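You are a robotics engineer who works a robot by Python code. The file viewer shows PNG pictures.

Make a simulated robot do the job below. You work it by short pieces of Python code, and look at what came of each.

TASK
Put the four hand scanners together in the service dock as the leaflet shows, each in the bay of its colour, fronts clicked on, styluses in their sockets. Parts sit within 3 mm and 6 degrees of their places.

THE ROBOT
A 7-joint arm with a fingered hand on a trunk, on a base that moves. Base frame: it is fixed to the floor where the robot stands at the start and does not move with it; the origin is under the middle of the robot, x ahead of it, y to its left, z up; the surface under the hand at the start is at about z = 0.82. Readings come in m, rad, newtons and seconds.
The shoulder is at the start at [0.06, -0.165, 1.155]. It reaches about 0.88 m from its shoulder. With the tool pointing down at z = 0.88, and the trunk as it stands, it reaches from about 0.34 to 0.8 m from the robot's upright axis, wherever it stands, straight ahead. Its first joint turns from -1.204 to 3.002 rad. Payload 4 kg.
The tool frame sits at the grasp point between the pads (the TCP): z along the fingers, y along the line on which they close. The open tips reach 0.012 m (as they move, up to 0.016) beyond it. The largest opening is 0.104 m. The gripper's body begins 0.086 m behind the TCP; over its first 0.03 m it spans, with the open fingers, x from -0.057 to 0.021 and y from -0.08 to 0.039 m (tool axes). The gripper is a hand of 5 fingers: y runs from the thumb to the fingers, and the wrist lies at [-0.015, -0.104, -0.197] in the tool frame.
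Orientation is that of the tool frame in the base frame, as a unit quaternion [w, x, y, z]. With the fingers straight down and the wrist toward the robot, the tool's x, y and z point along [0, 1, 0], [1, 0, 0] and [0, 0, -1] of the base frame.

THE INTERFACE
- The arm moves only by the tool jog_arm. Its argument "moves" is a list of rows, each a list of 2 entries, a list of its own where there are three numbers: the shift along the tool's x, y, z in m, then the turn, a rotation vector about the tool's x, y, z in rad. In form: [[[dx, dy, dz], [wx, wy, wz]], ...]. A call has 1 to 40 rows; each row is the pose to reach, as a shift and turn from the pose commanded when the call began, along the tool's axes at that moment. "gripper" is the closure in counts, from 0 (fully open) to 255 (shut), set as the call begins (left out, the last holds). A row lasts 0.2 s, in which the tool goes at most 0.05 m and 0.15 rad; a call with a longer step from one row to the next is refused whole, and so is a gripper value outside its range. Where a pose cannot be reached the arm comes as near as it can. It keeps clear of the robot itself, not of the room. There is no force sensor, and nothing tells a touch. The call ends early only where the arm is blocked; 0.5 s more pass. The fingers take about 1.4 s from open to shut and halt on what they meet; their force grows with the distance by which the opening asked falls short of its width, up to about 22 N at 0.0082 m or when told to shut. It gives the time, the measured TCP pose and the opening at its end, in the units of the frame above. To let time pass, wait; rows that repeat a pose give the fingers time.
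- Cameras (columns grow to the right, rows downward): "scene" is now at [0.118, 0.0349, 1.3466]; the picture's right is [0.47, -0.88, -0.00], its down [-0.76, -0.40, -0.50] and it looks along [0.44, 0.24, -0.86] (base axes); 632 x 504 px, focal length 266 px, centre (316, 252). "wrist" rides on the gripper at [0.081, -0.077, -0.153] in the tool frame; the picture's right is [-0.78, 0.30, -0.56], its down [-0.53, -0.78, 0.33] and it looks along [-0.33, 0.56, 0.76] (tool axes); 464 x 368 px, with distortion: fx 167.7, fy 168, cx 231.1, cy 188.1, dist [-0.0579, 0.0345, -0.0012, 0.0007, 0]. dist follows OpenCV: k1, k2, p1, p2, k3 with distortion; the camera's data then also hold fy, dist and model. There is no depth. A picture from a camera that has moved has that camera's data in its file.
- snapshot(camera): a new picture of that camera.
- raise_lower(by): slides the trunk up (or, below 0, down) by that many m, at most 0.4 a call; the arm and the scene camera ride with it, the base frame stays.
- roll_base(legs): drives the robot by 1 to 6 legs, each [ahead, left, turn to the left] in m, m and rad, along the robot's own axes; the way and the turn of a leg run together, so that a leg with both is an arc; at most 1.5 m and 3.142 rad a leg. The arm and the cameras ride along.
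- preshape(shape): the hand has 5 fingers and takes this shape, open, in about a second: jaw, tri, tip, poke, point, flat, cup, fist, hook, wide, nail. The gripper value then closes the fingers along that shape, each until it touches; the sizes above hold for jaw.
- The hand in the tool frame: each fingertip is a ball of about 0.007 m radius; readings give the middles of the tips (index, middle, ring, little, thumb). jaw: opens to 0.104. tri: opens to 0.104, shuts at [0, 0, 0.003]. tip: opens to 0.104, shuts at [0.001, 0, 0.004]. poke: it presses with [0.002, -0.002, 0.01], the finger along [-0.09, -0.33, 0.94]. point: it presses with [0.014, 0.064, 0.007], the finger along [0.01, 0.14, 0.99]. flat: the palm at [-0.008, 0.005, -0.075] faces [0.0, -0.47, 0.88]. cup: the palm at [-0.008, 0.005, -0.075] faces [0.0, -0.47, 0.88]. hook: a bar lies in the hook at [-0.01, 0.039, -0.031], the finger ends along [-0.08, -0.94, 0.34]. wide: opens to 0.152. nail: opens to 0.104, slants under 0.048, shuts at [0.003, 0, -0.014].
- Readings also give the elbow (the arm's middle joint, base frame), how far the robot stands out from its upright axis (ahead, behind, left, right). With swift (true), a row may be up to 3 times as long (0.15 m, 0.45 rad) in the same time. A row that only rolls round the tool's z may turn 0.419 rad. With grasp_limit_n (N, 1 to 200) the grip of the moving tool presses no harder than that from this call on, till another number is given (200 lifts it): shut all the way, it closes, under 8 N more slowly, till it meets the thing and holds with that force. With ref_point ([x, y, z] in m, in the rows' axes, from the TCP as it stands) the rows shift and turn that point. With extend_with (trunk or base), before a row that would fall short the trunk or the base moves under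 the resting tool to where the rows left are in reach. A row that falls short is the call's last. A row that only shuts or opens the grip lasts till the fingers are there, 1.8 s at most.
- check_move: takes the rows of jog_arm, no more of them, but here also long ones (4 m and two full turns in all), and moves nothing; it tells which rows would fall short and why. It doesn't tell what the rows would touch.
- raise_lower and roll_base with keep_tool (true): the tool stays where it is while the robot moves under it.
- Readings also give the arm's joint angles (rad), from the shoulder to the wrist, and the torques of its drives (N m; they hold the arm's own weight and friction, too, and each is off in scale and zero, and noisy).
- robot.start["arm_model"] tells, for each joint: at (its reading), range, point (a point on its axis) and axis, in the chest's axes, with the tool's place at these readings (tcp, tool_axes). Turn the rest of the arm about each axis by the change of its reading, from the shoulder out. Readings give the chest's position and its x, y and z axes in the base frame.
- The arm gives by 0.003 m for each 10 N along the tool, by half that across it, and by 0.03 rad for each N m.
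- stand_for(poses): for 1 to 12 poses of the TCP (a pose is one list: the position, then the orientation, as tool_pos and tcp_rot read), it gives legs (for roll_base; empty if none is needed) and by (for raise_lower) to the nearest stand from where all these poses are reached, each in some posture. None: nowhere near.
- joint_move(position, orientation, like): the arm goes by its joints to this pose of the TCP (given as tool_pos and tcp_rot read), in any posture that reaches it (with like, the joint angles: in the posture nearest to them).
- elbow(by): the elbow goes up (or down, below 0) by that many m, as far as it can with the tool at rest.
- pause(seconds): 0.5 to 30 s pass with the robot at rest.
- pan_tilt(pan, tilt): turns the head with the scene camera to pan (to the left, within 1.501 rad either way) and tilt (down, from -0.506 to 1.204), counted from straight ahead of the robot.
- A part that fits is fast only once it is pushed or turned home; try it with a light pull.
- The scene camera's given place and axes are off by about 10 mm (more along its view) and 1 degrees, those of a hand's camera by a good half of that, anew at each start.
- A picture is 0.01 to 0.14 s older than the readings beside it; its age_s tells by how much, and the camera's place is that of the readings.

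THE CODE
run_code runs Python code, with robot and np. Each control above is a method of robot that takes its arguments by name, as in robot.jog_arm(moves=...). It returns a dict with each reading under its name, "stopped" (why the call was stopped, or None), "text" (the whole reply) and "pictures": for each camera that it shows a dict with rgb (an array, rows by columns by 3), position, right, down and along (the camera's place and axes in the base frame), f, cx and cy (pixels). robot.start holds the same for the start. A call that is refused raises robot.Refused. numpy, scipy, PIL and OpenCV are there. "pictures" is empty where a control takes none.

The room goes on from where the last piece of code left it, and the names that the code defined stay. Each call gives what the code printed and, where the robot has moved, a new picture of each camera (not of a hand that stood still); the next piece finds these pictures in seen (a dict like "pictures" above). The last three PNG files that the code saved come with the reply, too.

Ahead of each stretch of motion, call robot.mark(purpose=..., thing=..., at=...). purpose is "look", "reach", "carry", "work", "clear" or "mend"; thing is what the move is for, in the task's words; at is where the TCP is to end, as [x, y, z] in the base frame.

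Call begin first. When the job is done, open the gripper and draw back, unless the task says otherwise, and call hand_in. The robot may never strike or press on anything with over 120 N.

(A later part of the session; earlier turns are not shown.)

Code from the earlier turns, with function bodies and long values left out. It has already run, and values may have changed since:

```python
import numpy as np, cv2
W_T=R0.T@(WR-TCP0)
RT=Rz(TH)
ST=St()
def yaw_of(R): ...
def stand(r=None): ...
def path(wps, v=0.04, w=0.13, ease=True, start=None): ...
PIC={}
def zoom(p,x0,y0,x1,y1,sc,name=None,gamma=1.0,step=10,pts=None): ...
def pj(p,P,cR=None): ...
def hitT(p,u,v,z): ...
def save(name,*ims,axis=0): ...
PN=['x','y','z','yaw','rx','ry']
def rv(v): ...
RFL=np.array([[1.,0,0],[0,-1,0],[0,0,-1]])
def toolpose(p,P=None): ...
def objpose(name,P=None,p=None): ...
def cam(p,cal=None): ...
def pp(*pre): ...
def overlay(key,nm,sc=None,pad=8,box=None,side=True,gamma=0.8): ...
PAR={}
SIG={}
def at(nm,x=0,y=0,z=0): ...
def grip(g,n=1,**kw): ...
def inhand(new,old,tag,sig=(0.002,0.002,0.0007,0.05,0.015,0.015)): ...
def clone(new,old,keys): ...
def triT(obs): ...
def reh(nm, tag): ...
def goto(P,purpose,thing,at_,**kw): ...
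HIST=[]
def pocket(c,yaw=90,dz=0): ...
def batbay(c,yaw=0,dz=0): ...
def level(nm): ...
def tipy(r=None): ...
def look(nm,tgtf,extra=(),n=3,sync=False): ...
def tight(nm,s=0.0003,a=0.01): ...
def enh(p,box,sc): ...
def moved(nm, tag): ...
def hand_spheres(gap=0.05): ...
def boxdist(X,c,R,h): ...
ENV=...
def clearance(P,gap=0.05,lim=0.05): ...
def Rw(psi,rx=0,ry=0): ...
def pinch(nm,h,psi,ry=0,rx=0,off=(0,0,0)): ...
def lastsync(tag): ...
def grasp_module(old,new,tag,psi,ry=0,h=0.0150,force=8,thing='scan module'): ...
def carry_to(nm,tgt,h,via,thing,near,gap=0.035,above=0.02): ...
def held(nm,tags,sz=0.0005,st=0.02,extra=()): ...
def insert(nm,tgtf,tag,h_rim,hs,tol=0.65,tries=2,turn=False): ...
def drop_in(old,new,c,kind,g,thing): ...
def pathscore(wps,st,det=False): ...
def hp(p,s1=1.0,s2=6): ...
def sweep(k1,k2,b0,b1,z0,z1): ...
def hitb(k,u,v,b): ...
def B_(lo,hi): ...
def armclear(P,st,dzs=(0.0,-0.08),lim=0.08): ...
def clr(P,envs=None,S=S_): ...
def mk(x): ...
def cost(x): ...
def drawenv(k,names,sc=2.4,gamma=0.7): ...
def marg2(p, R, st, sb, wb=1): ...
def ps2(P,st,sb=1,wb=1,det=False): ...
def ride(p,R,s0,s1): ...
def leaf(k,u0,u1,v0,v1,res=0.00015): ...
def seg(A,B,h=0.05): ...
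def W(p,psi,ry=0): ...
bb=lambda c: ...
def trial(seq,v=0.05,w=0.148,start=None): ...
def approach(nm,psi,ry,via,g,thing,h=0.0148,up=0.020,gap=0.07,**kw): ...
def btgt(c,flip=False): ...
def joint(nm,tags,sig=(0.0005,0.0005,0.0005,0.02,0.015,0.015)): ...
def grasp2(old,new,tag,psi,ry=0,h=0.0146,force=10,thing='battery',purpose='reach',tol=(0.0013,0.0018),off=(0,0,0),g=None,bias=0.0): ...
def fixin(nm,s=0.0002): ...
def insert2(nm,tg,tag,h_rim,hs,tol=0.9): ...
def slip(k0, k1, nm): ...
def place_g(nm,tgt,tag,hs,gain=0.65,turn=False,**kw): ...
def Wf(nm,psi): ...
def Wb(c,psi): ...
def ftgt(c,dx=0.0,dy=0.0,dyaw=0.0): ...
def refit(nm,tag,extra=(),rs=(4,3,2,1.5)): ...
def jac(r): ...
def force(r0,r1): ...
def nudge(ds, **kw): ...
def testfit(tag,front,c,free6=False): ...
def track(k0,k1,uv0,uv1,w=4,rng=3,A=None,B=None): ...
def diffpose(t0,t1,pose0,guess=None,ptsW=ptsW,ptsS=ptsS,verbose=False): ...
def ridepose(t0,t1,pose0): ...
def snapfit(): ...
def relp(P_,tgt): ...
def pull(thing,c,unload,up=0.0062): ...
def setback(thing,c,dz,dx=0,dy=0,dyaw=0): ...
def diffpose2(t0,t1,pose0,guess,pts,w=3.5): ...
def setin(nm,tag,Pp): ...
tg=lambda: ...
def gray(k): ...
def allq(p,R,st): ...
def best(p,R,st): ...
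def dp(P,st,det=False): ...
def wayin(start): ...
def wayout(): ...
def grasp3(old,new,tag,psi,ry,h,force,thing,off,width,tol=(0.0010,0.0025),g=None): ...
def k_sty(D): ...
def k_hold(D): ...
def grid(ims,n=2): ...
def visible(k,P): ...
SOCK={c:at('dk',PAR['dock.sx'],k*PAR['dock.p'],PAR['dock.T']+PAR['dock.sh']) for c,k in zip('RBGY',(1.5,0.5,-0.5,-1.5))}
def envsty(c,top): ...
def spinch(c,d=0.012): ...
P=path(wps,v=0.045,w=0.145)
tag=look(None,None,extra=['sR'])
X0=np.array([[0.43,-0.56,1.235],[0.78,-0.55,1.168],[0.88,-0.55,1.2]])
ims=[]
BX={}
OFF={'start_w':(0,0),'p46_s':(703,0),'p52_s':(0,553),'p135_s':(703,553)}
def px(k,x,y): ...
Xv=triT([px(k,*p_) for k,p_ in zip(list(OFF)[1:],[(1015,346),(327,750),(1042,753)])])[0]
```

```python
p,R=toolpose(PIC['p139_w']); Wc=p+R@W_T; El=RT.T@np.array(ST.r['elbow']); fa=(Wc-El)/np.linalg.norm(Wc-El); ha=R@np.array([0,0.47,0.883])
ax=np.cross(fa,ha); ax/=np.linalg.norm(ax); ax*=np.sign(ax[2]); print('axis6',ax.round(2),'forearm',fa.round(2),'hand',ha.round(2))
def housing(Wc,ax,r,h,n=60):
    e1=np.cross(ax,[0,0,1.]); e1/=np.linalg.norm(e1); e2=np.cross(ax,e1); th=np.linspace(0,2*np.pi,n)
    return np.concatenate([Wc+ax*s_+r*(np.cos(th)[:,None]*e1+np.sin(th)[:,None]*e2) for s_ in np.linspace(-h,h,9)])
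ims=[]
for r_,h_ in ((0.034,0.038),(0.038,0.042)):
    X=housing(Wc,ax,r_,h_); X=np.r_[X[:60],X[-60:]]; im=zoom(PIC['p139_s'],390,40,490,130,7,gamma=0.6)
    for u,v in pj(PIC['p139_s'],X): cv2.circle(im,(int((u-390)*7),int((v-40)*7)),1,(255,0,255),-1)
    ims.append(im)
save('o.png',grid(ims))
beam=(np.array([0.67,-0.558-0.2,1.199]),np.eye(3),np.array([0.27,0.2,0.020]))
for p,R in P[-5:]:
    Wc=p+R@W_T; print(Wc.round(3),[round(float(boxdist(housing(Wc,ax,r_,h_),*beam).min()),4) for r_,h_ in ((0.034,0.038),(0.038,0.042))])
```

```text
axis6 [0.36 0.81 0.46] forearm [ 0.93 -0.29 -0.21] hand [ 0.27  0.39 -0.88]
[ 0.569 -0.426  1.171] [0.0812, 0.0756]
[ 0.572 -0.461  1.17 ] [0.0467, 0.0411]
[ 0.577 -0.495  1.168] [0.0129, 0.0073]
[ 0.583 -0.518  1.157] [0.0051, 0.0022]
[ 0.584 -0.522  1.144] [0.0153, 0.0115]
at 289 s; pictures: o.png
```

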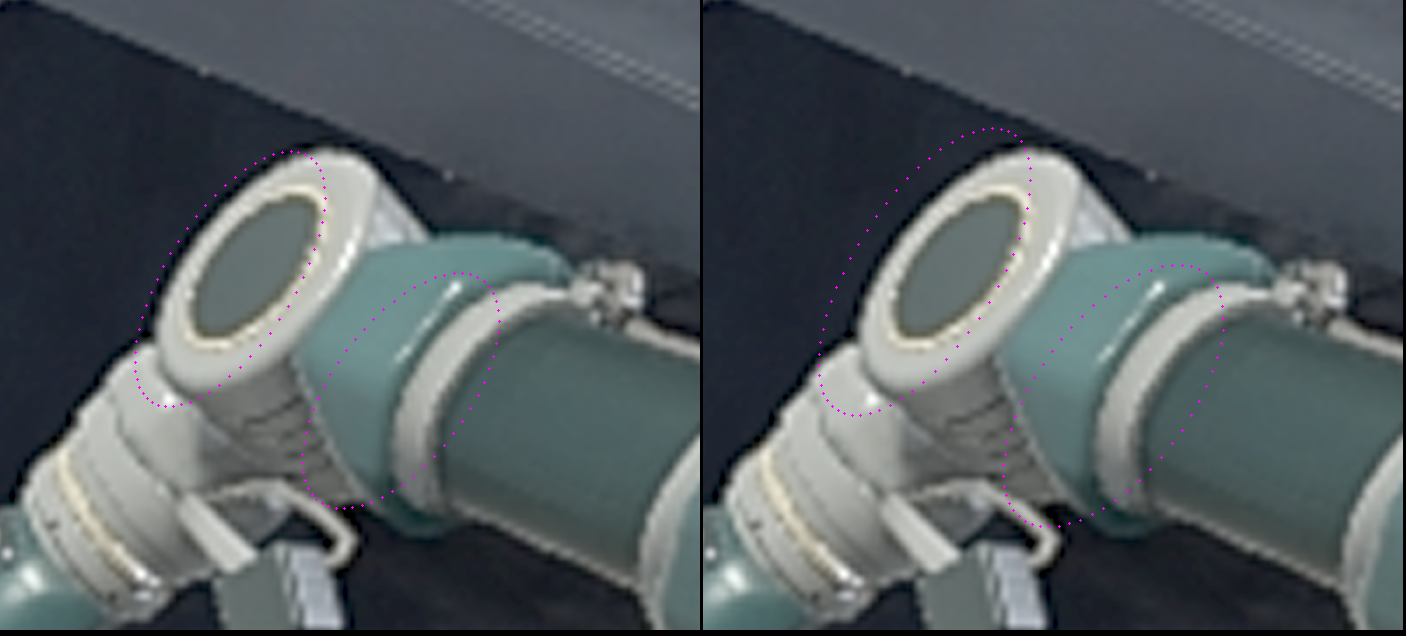

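```python
def safe(P,gap,skip=()):
    o=clearance(P,gap); armclear(P,stand()); bad={n:v for n,v in o.items() if v[0]<0.006 and n not in skip}
    if bad: raise RuntimeError('too near %s'%bad)
def spinch(c,psi,d=0.012): return at('s'+c,0,0,-d)-Rw(psi,0,0)@np.array([0.0005,-0.0005,0.0038])
lastsync(tag); G=spinch('R',20); p0=ST.cmd[0]
P=path([((p0[0]+G[0])/2,(p0[1]+G[1])/2,p0[2]-0.006,32,0,0),(*G[:2],G[2]+0.010,21,0,0),(*G,20,0,0)],v=0.014,w=0.16)
print(len(P),[(round(float(p[2]),3),round(yaw_of(R))) for p,R in P]); clearance(P,0.03); armclear(P,stand())
print([round(float(boxdist((p+R@W_T)[None],*beam)[0]),3) for p,R in P])
goto(P,'reach','red stylus',G,gripper=184)
tag=look(None,None,extra=['sR']); e=toolpose(PIC[tag+'_w'])[0]-spinch('R',20); print('off (tool axes)',(Rw(20,0,0).T@e*1000).round(1),ST.r['fingertips'])
save('o.png',overlay(tag+'_w','sR',pad=30),overlay(tag+'_s','sR',pad=25))
```

```text
7 [(0.946, 51), (0.944, 44), (0.942, 37), (0.938, 29), (0.931, 22), (0.922, 20), (0.918, 20)]
clearance {'shelfUp': (-0.018, 0, [-0.01, -0.1, -0.2]), 'styB': (0.019, 0, [0.01, 0.02, 0.0]), 'styR': (0.006, 4, [0.0, -0.02, 0.0])}
  arm {'shelfUp': (-0.015, 0, 13, [0.28, -0.43, 1.22])} margin 0.67
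[0.054, 0.06, 0.069, 0.079, 0.093, 0.1, 0.102]
t 290.9 tcp [ 0.633  -0.4281  0.9177] yaw 19.80 zaxis [ 0.0028 -0.0001] gap 0.0275 stopped None
   q [ 1.11  1.7  -1.49  1.42  2.08 -0.64 -0.64] elbow [ 0.242 -0.438  1.224] stand [ 0.08   0.038 13.911  1.218]
p140 tool [ 0.6336 -0.4271  0.9178] yaw 19.78 z [0.0003 0.001 ]  minus cmd [ 1.2  0.9 -0.4] rot [ 0.06 -0.01 -0.22]
[('w', 'dk', 124, 125, 0.24), ('w', 'sR', 85, 101, 0.11), ('s', 'dk', 1083, 1103, 0.13), ('s', 'sR', 51, 56, 0.14)]
p140_w: d0=-0.57(0.13) d1=-0.29(0.12) d2=0.04(0.17) d3=0.02(0.03) d4=0.01(0.03) d5=-0.08(0.02)
p140_s: d0=0.18(0.25) d1=0.48(0.26) d2=0.25(0.21) d3=0.05(0.02) d4=-0.00(0.03) d5=-0.05(0.01)
sR: x=631.28(0.33) y=-427.25(0.22) z=103.47(0.37) rx=-0.30(0.34) ry=0.04(0.46)
off (tool axes) [0.7 2.  0.2] [[-0.0002, 0.0204, 0.0041], [-0.0085, -0.0041, -0.0466], [-0.0242, -0.0073, -0.0549], [-0.0374, -0.009, -0.0602], [-0.0002, -0.0228, 0.0033]]
at 291 s; pictures: scene, wrist, o.png
```

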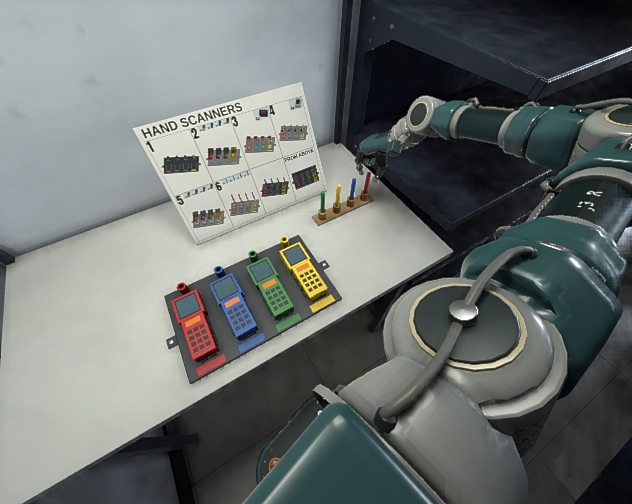

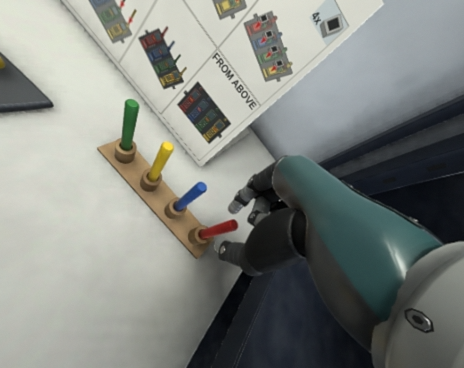

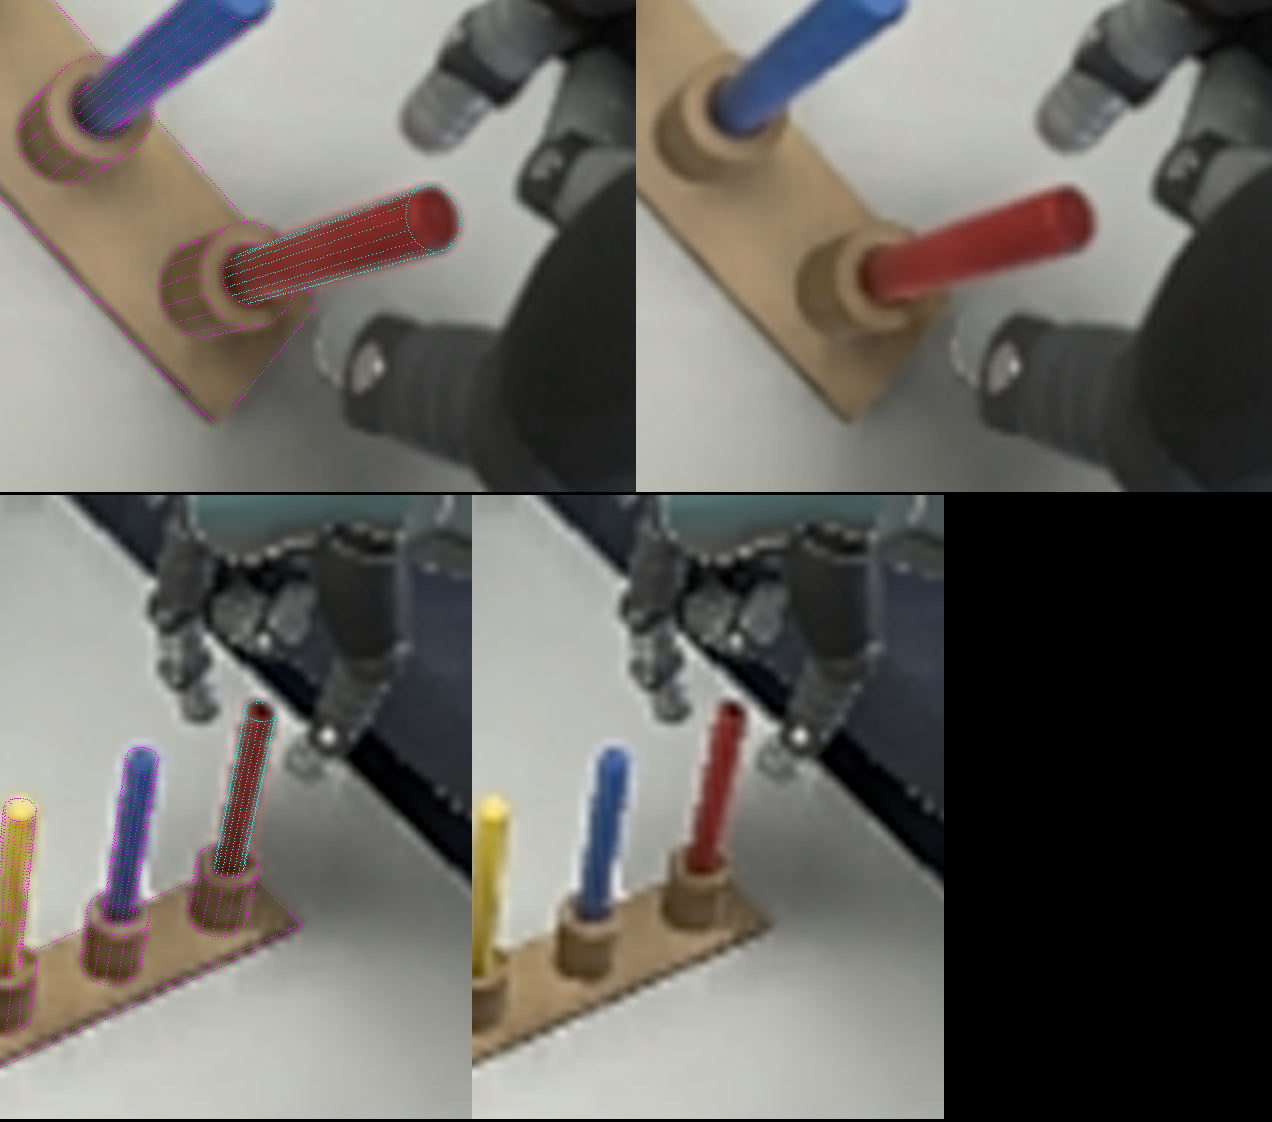

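```python
grip(255,grasp_limit_n=8)
if ST.r['finger_gap']>0.0135: grip(255,n=3)
for n_,s_ in zip(PN,(0.002,0.002,0.0004,0,0.03,0.03)): SIG['sR.'+n_]=s_
clone('sR0','sR',[k for k in PIC if 'sR' in PIC[k].get('objs',[])])
for k in PIC:
    if 'sR' in PIC[k].get('M',{}): PIC[k]['M']['sR0']=PIC[k]['M'].pop('sR')
tag=look(None,None,extra=['sR']); e=toolpose(PIC[tag+'_w'])[0]-spinch('R',20); print('off (tool axes)',(Rw(20,0,0).T@e*1000).round(1),ST.r['fingertips'])
save('o.png',overlay(tag+'_w','sR',pad=30),overlay(tag+'_s','sR',pad=25))
```

```text
t 292.6 tcp [ 0.6325 -0.4284  0.9177] yaw 19.80 zaxis [ 0.0028 -0.0001] gap 0.0087 stopped None
   q [ 1.11  1.7  -1.49  1.42  2.08 -0.64 -0.64] elbow [ 0.24  -0.44   1.229] stand [ 0.08   0.038 13.911  1.218]
   tips [[0.0013, 0.0107, 0.0044], [-0.0082, -0.0028, -0.0535], [-0.0254, -0.0073, -0.0614], [-0.0366, -0.0083, -0.067], [0.0001, -0.0107, 0.0026]]
p141 tool [ 0.6331 -0.4273  0.9178] yaw 19.80 z [0.0005 0.001 ]  minus cmd [ 0.7  0.6 -0.4] rot [ 0.06 -0.03 -0.2 ]
[('w', 'dk', 127, 130, 0.2), ('w', 'sR', 33, 43, 0.13), ('s', 'dk', 1088, 1105, 0.13), ('s', 'sR', 35, 36, 0.24)]
p141_w: d0=-0.69(0.14) d1=-0.13(0.12) d2=0.18(0.16) d3=0.02(0.03) d4=-0.01(0.03) d5=-0.07(0.02)
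p141_s: d0=0.02(0.25) d1=0.52(0.26) d2=0.30(0.21) d3=0.05(0.02) d4=-0.00(0.03) d5=-0.05(0.01)
sR: x=632.50(1.20) y=-426.25(0.62) z=103.60(0.40) rx=-1.51(0.74) ry=0.45(1.25)
off (tool axes) [0.4 0.1 0.2] [[0.0013, 0.0107, 0.0044], [-0.0082, -0.0028, -0.0535], [-0.0254, -0.0073, -0.0614], [-0.0366, -0.0083, -0.067], [0.0001, -0.0107, 0.0026]]
at 293 s; pictures: scene, wrist, o.png
```

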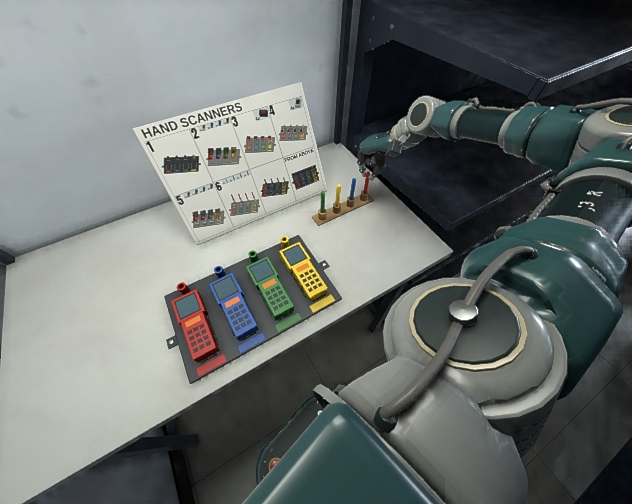

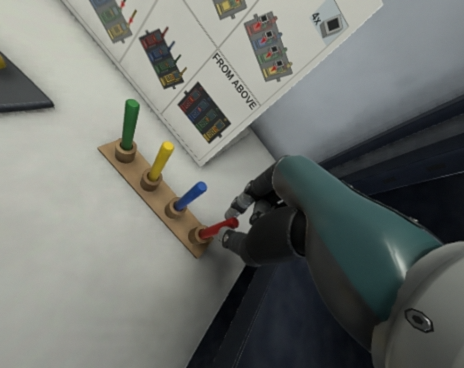

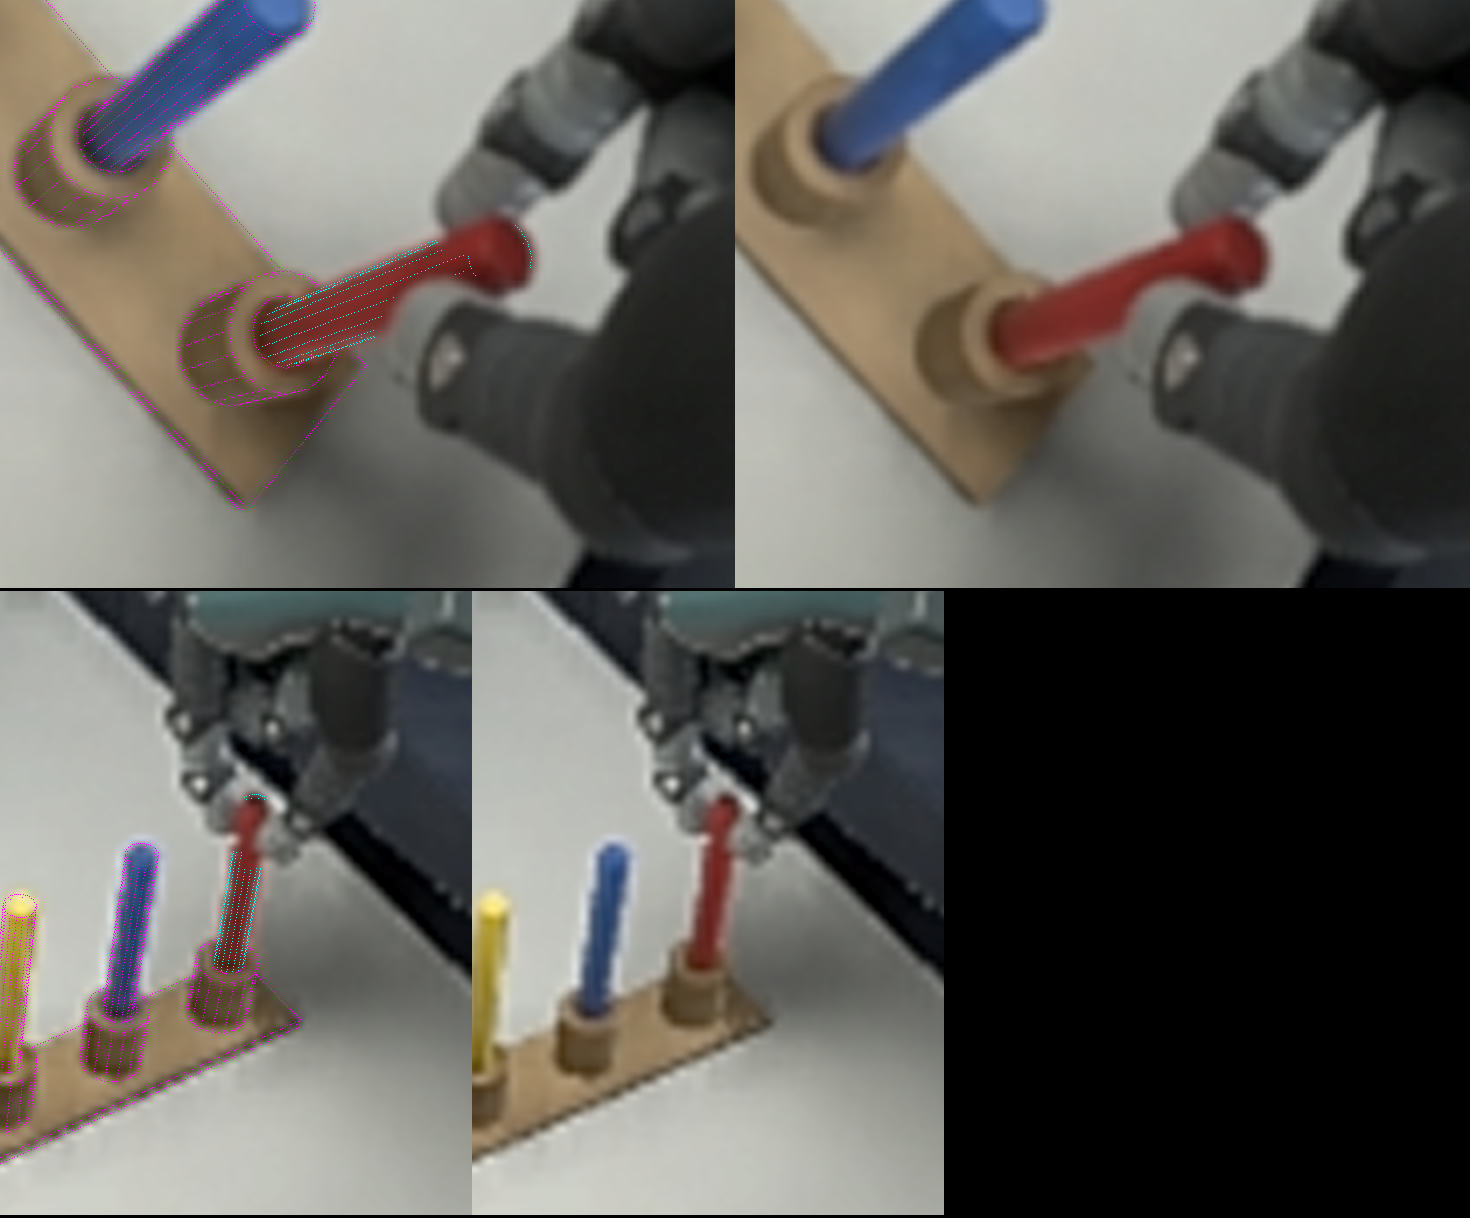

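```python
def sty_inhand(c,tag):
    inhand('s'+c+'h','s'+c,tag,sig=(0.0008,0.0008,0.0005,0,0.04,0.04)); ENV.pop('sty'+c); pp('s'+c+'h'); lastsync(tag)
def stip(nm,p,R,L=None):
    x,y,z,yw,rx,ry=[PAR[nm+'.'+n] for n in PN]; Rt=R@RFL.T; ax=Rt@rv([rx,ry,0])@np.array([0,0,1.]); top=p+Rt@np.array([x,y,z]); return top-ax*(L or PAR['sty.L']),ax
def sty_carry(c,name,via,psi=95,h=0.009,do=True):
    nm='s'+c+'h'; p0,R0_=ST.cmd
    P=[(p0+[0,0,dz],R0_) for dz in (0.008,0.022,0.040)]
    off=stip(nm,np.zeros(3),Rw(psi,0,0))[0]; Hv=SOCK[c]+[0,0,h]-off
    P+=path(list(via)+[(Hv[0],Hv[1]-0.004,Hv[2]+0.012,psi,0,0),(*Hv,psi,0,0)],v=0.045,w=0.145,start=P[-1])
    dm={}
    for i,(p,R) in enumerate(P):
        t,ax=stip(nm,p,R); X=t+ax*np.linspace(0,0.1,8)[:,None]
        for n,e in ENV.items():
            d=float(boxdist(X,*e).min())-0.0055
            if d<dm.get(n,(0.06,))[0]: dm[n]=(round(d,3),i)
    print(len(P),'rows; stylus clear',dm,'tip z',[round(float(stip(nm,p,R)[0][2]),3) for p,R in P],'dp',dp(P,stand()))
    safe(P,0.011); assert all(v[0]>0.012 for v in dm.values())
    if do: goto(P,'carry',name,Hv-[0,0,h+0.027])
sty_inhand('R',tag)
sty_carry('R','red stylus',[(0.622,-0.422,0.970,21,0,0),(0.597,-0.385,0.974,27,0,0),(0.588,-0.26,0.975,46,0,0),(0.592,-0.03,0.975,80,0,0)])
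tag=snapfit()
save('o.png',overlay(tag+'_w','sRh',pad=25),overlay(tag+'_s','sRh',pad=18))
```

```text
sRh: x=0.33(0.00) y=0.44(0.00) z=8.40(0.00) yaw=-109.74(0.00) rx=0.99(0.00) ry=1.33(0.00)
18 rows; stylus clear {'styB': (0.025, 4), 'styY': (0.031, 5), 'styG': (0.036, 6)} tip z [0.835, 0.849, 0.867, 0.88, 0.883, 0.883, 0.884, 0.884, 0.884, 0.884, 0.884, 0.884, 0.884, 0.884, 0.883, 0.882, 0.881, 0.868] dp 0.58
clearance {'shelfUp': (0.017, 2, [-0.01, -0.1, -0.2]), 'styB': (0.023, 0, [0.01, 0.02, -0.0]), 'styY': (0.042, 5, [-0.01, 0.01, 0.0]), 'styG': (0.044, 6, [-0.01, 0.01, 0.0])}
  arm {'shelfUp': (0.02, 2, 13, [0.23, -0.45, 1.22])} margin 0.56
t 296.7 tcp [0.5983 0.1297 0.9581] yaw 95.11 zaxis [0.0007 0.0039] gap 0.0075 stopped None
   q [ 1.3   0.76 -1.38  1.7   1.72 -1.04 -0.59] elbow [ 0.472 -0.259  1.154] stand [ 0.083  0.04  13.903  1.216]
p142 tool [0.5988 0.1295 0.9578] yaw 95.14 z [-0.0006  0.0016]  minus cmd [ 2.5 -3.6 -1.6] rot [0.09 0.03 0.14]
[('w', 'dk', 670, 712, 0.2), ('s', 'dk', 1059, 1104, 0.13)]
p142_w: d0=-0.51(0.13) d1=0.49(0.10) d2=1.18(0.07) d3=-0.10(0.02) d4=-0.01(0.03) d5=-0.06(0.02)
p142_s: d0=0.13(0.26) d1=0.88(0.28) d2=0.37(0.21) d3=0.03(0.02) d4=-0.01(0.03) d5=-0.04(0.01)
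at 297 s; pictures: scene, wrist, o.png
```

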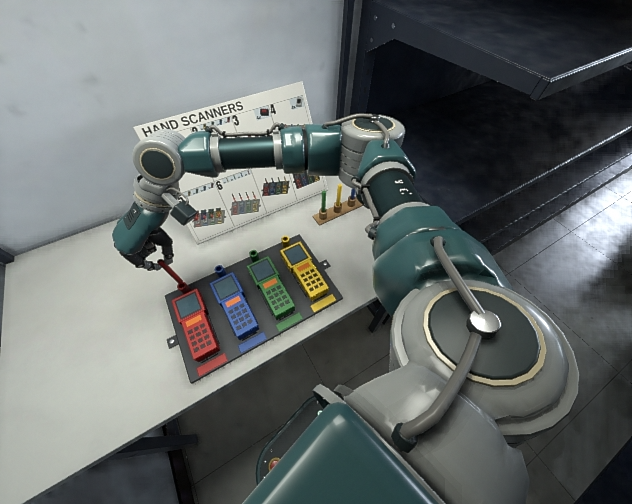

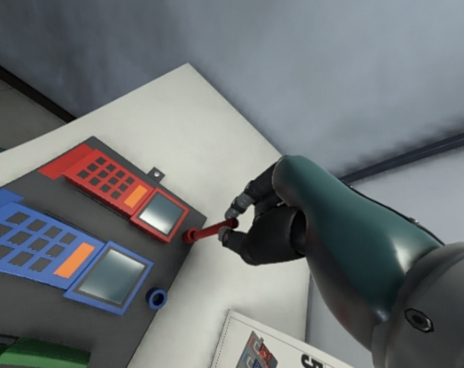

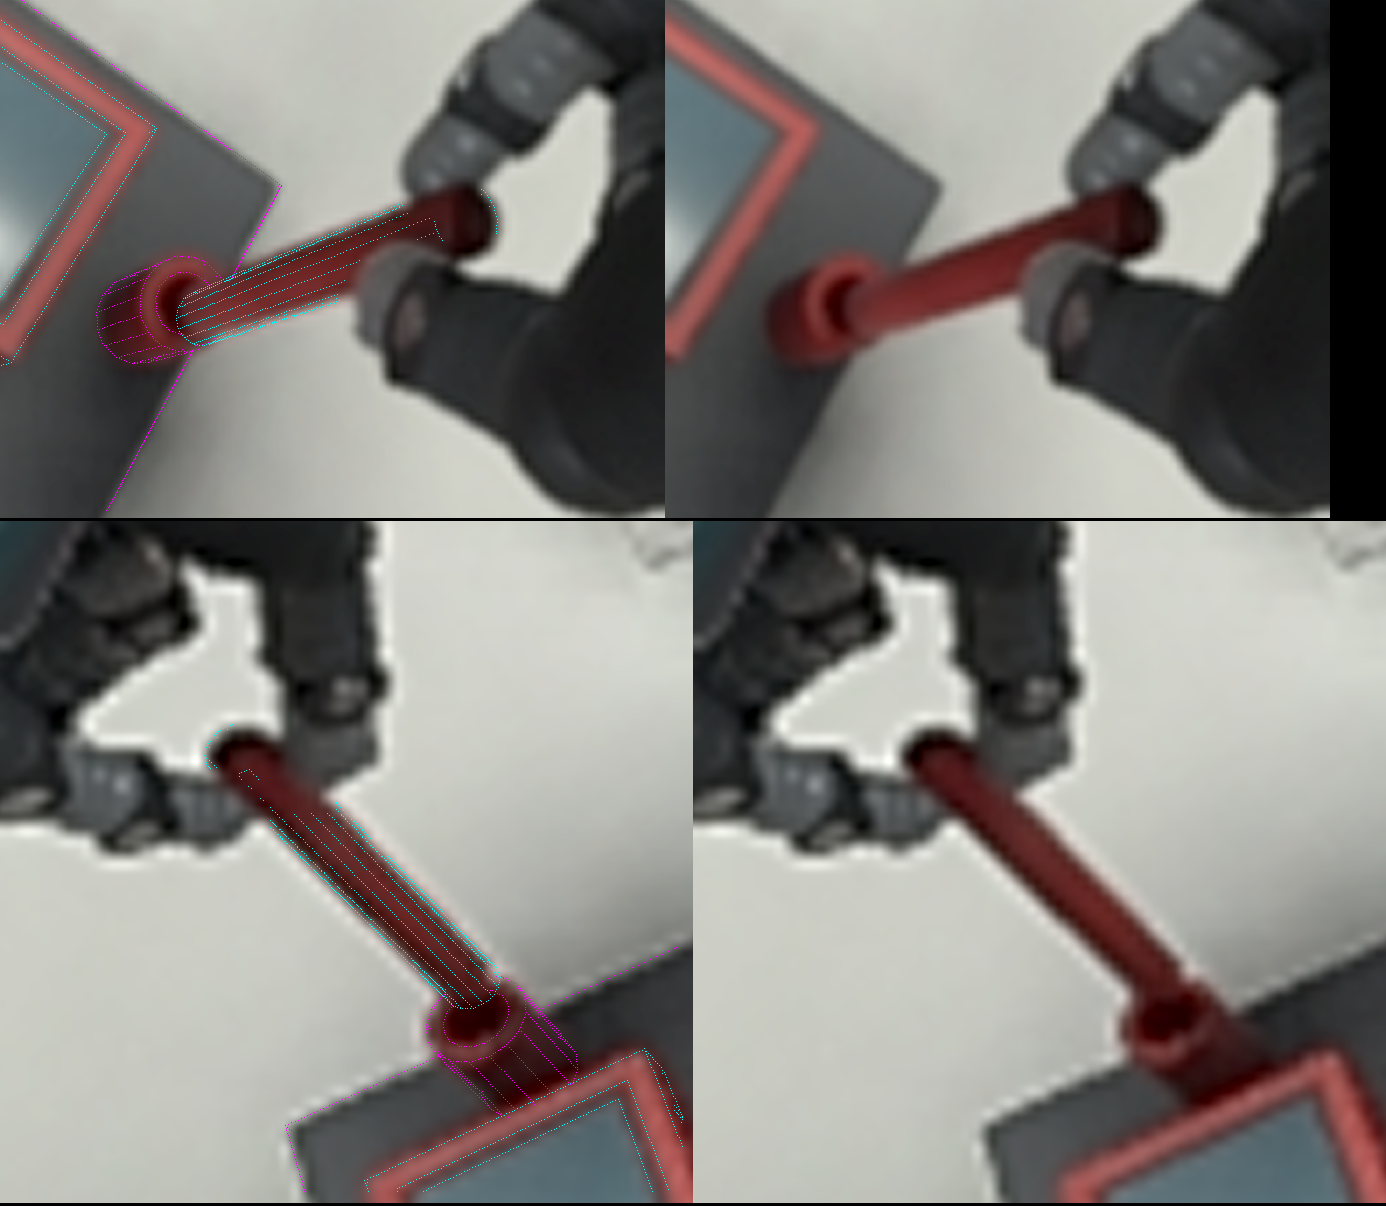

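```python
def srel(c,tag):
    nm='s'+c+'h'; t,R=objpose(nm,PAR,PIC[tag+'_w']); ax=R[:,2]; tip=t-ax*PAR['sty.L']; d=(tip-SOCK[c])*1000
    print('  tip vs socket mouth (mm)',d.round(2),'lean of top toward (a,b) deg',np.degrees(ax[:2]).round(2)); return d,ax
reh('sRh',tag); refit('sRh',tag,rs=(2,1.5,1.5)); d,ax=srel('R',tag)
save('o.png',overlay(tag+'_w','sRh',pad=12),overlay(tag+'_s','sRh',pad=10))
```

```text
[('w', 'sRh', 90, 93, 0.2), ('s', 'sRh', 89, 91, 0.06)]
sRh: x=0.46(0.36) y=0.39(0.31) z=8.79(0.42) yaw=-109.74(0.00) rx=1.13(0.24) ry=0.33(0.32)
  tip vs socket mouth (mm) [ 0.73 -3.81  8.62] lean of top toward (a,b) deg [-0.35  1.06]
at 297 s; pictures: o.png
```

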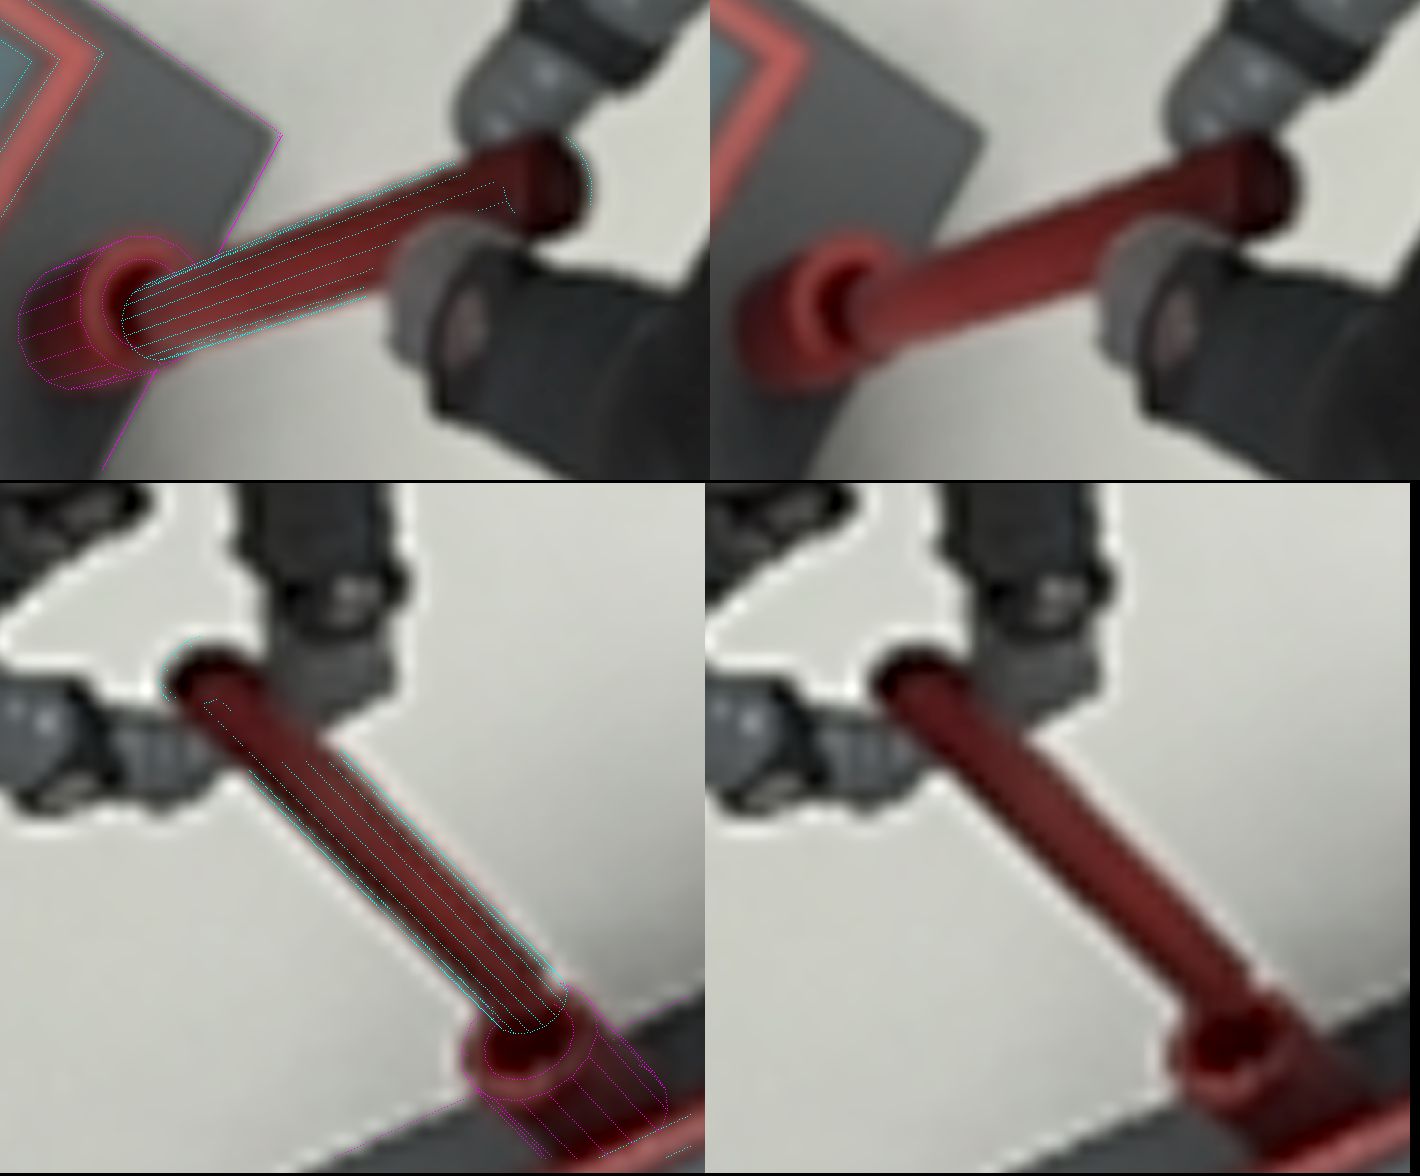

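```python
def sty_move(c,tag,hs,gain=0.9,**kw):
    lastsync(tag); d,ax=srel(c,tag); d=d/1000
    return nudge([(-gain*d[0],-gain*d[1],h-d[2]) for h in hs],**kw)
def sty_look(c):
    tag=look('s'+c+'h',None); d,ax=srel(c,tag)
    save('o.png',overlay(tag+'_w','s'+c+'h',pad=12),overlay(tag+'_s','s'+c+'h',pad=10)); return tag,d
sty_move('R',tag,[0.006,0.003],gain=0.9)
tag,d=sty_look('R')
```

```text
tip vs socket mouth (mm) [ 0.73 -3.81  8.62] lean of top toward (a,b) deg [-0.35  1.06]
t 297.6 tcp [0.5964 0.1341 0.9543] yaw 95.11 zaxis [-0.0016  0.0023] gap 0.0085 stopped None
   q [ 1.3   0.75 -1.38  1.7   1.71 -1.03 -0.58] elbow [ 0.473 -0.253  1.15 ] stand [ 0.083  0.04  13.911  1.216]
p143 tool [0.5957 0.1344 0.9545] yaw 95.12 z [-0.0027 -0.0009]  minus cmd [-2.6  1.3  1.4] rot [-0.09  0.07  0.01]
[('w', 'dk', 633, 707, 0.19), ('w', 'sRh', 76, 78, 0.19), ('s', 'dk', 1056, 1102, 0.14), ('s', 'sRh', 77, 81, 0.07)]
p143_w: d0=1.32(0.14) d1=0.31(0.14) d2=-1.33(0.08) d3=-0.02(0.03) d4=-0.04(0.03) d5=-0.05(0.02)
p143_s: d0=-0.02(0.26) d1=0.71(0.29) d2=0.37(0.21) d3=0.03(0.02) d4=-0.01(0.03) d5=-0.03(0.01)
sRh: x=0.85(0.46) y=0.36(0.38) z=9.12(0.48) yaw=-109.74(0.00) rx=1.65(0.32) ry=0.31(0.43)
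  tip vs socket mouth (mm) [-2.24  0.36  3.66] lean of top toward (a,b) deg [-0.35  1.69]
at 298 s; pictures: scene, wrist, o.png
```

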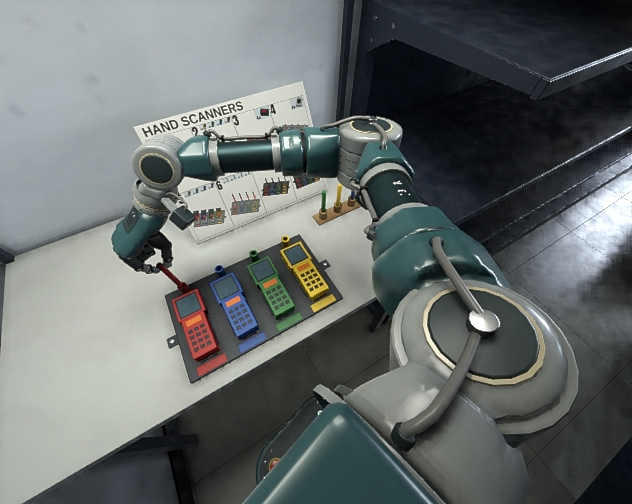

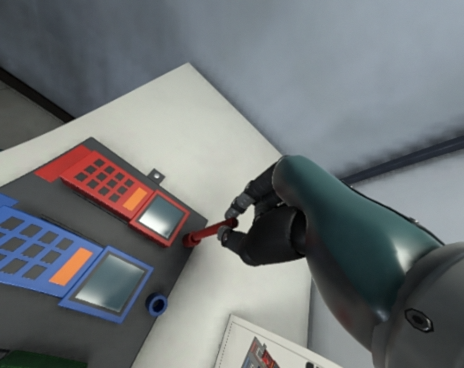

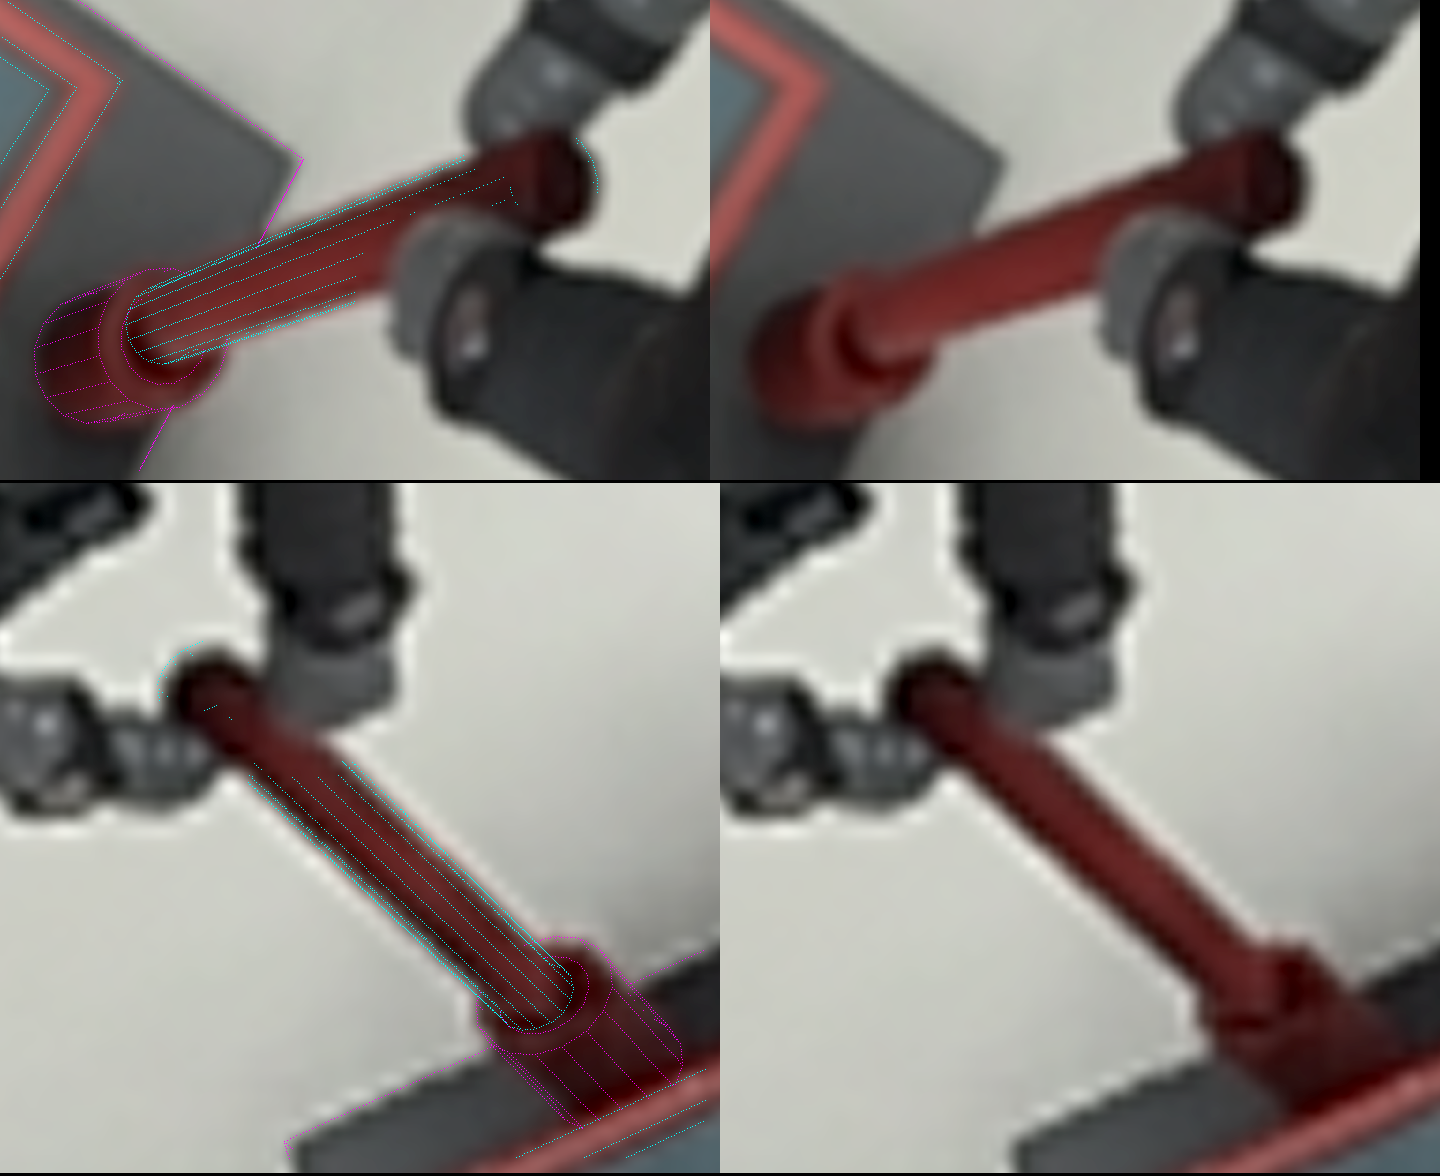

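```python
sty_move('R',tag,[0.0022],gain=0.8)
tag,d=sty_look('R')
```

```text
tip vs socket mouth (mm) [-2.24  0.36  3.66] lean of top toward (a,b) deg [-0.35  1.69]
t 298.2 tcp [0.5976 0.1331 0.952 ] yaw 95.11 zaxis [-0.0043 -0.0013] gap 0.0085 stopped None
   q [ 1.3   0.75 -1.38  1.7   1.71 -1.04 -0.58] elbow [ 0.474 -0.253  1.148] stand [ 0.083  0.04  13.911  1.216]
p144 tool [0.5978 0.1325 0.9519] yaw 95.10 z [-0.0051 -0.0043]  minus cmd [-0.3 -2.1  0. ] rot [-0.17  0.18  0.03]
[('w', 'dk', 640, 712, 0.18), ('w', 'sRh', 62, 76, 0.13), ('s', 'dk', 1051, 1099, 0.14), ('s', 'sRh', 74, 79, 0.05)]
p144_w: d0=-0.92(0.14) d1=1.09(0.14) d2=0.24(0.07) d3=-0.06(0.03) d4=0.04(0.03) d5=-0.03(0.02)
p144_s: d0=0.02(0.26) d1=0.59(0.29) d2=0.37(0.21) d3=0.03(0.02) d4=-0.01(0.03) d5=-0.03(0.01)
sRh: x=0.64(0.49) y=0.13(0.40) z=9.12(0.50) yaw=-109.74(0.00) rx=2.30(0.37) ry=-0.71(0.55)
  tip vs socket mouth (mm) [-3.25 -2.96  2.44] lean of top toward (a,b) deg [0.84 2.66]
at 298 s; pictures: scene, wrist, o.png
```

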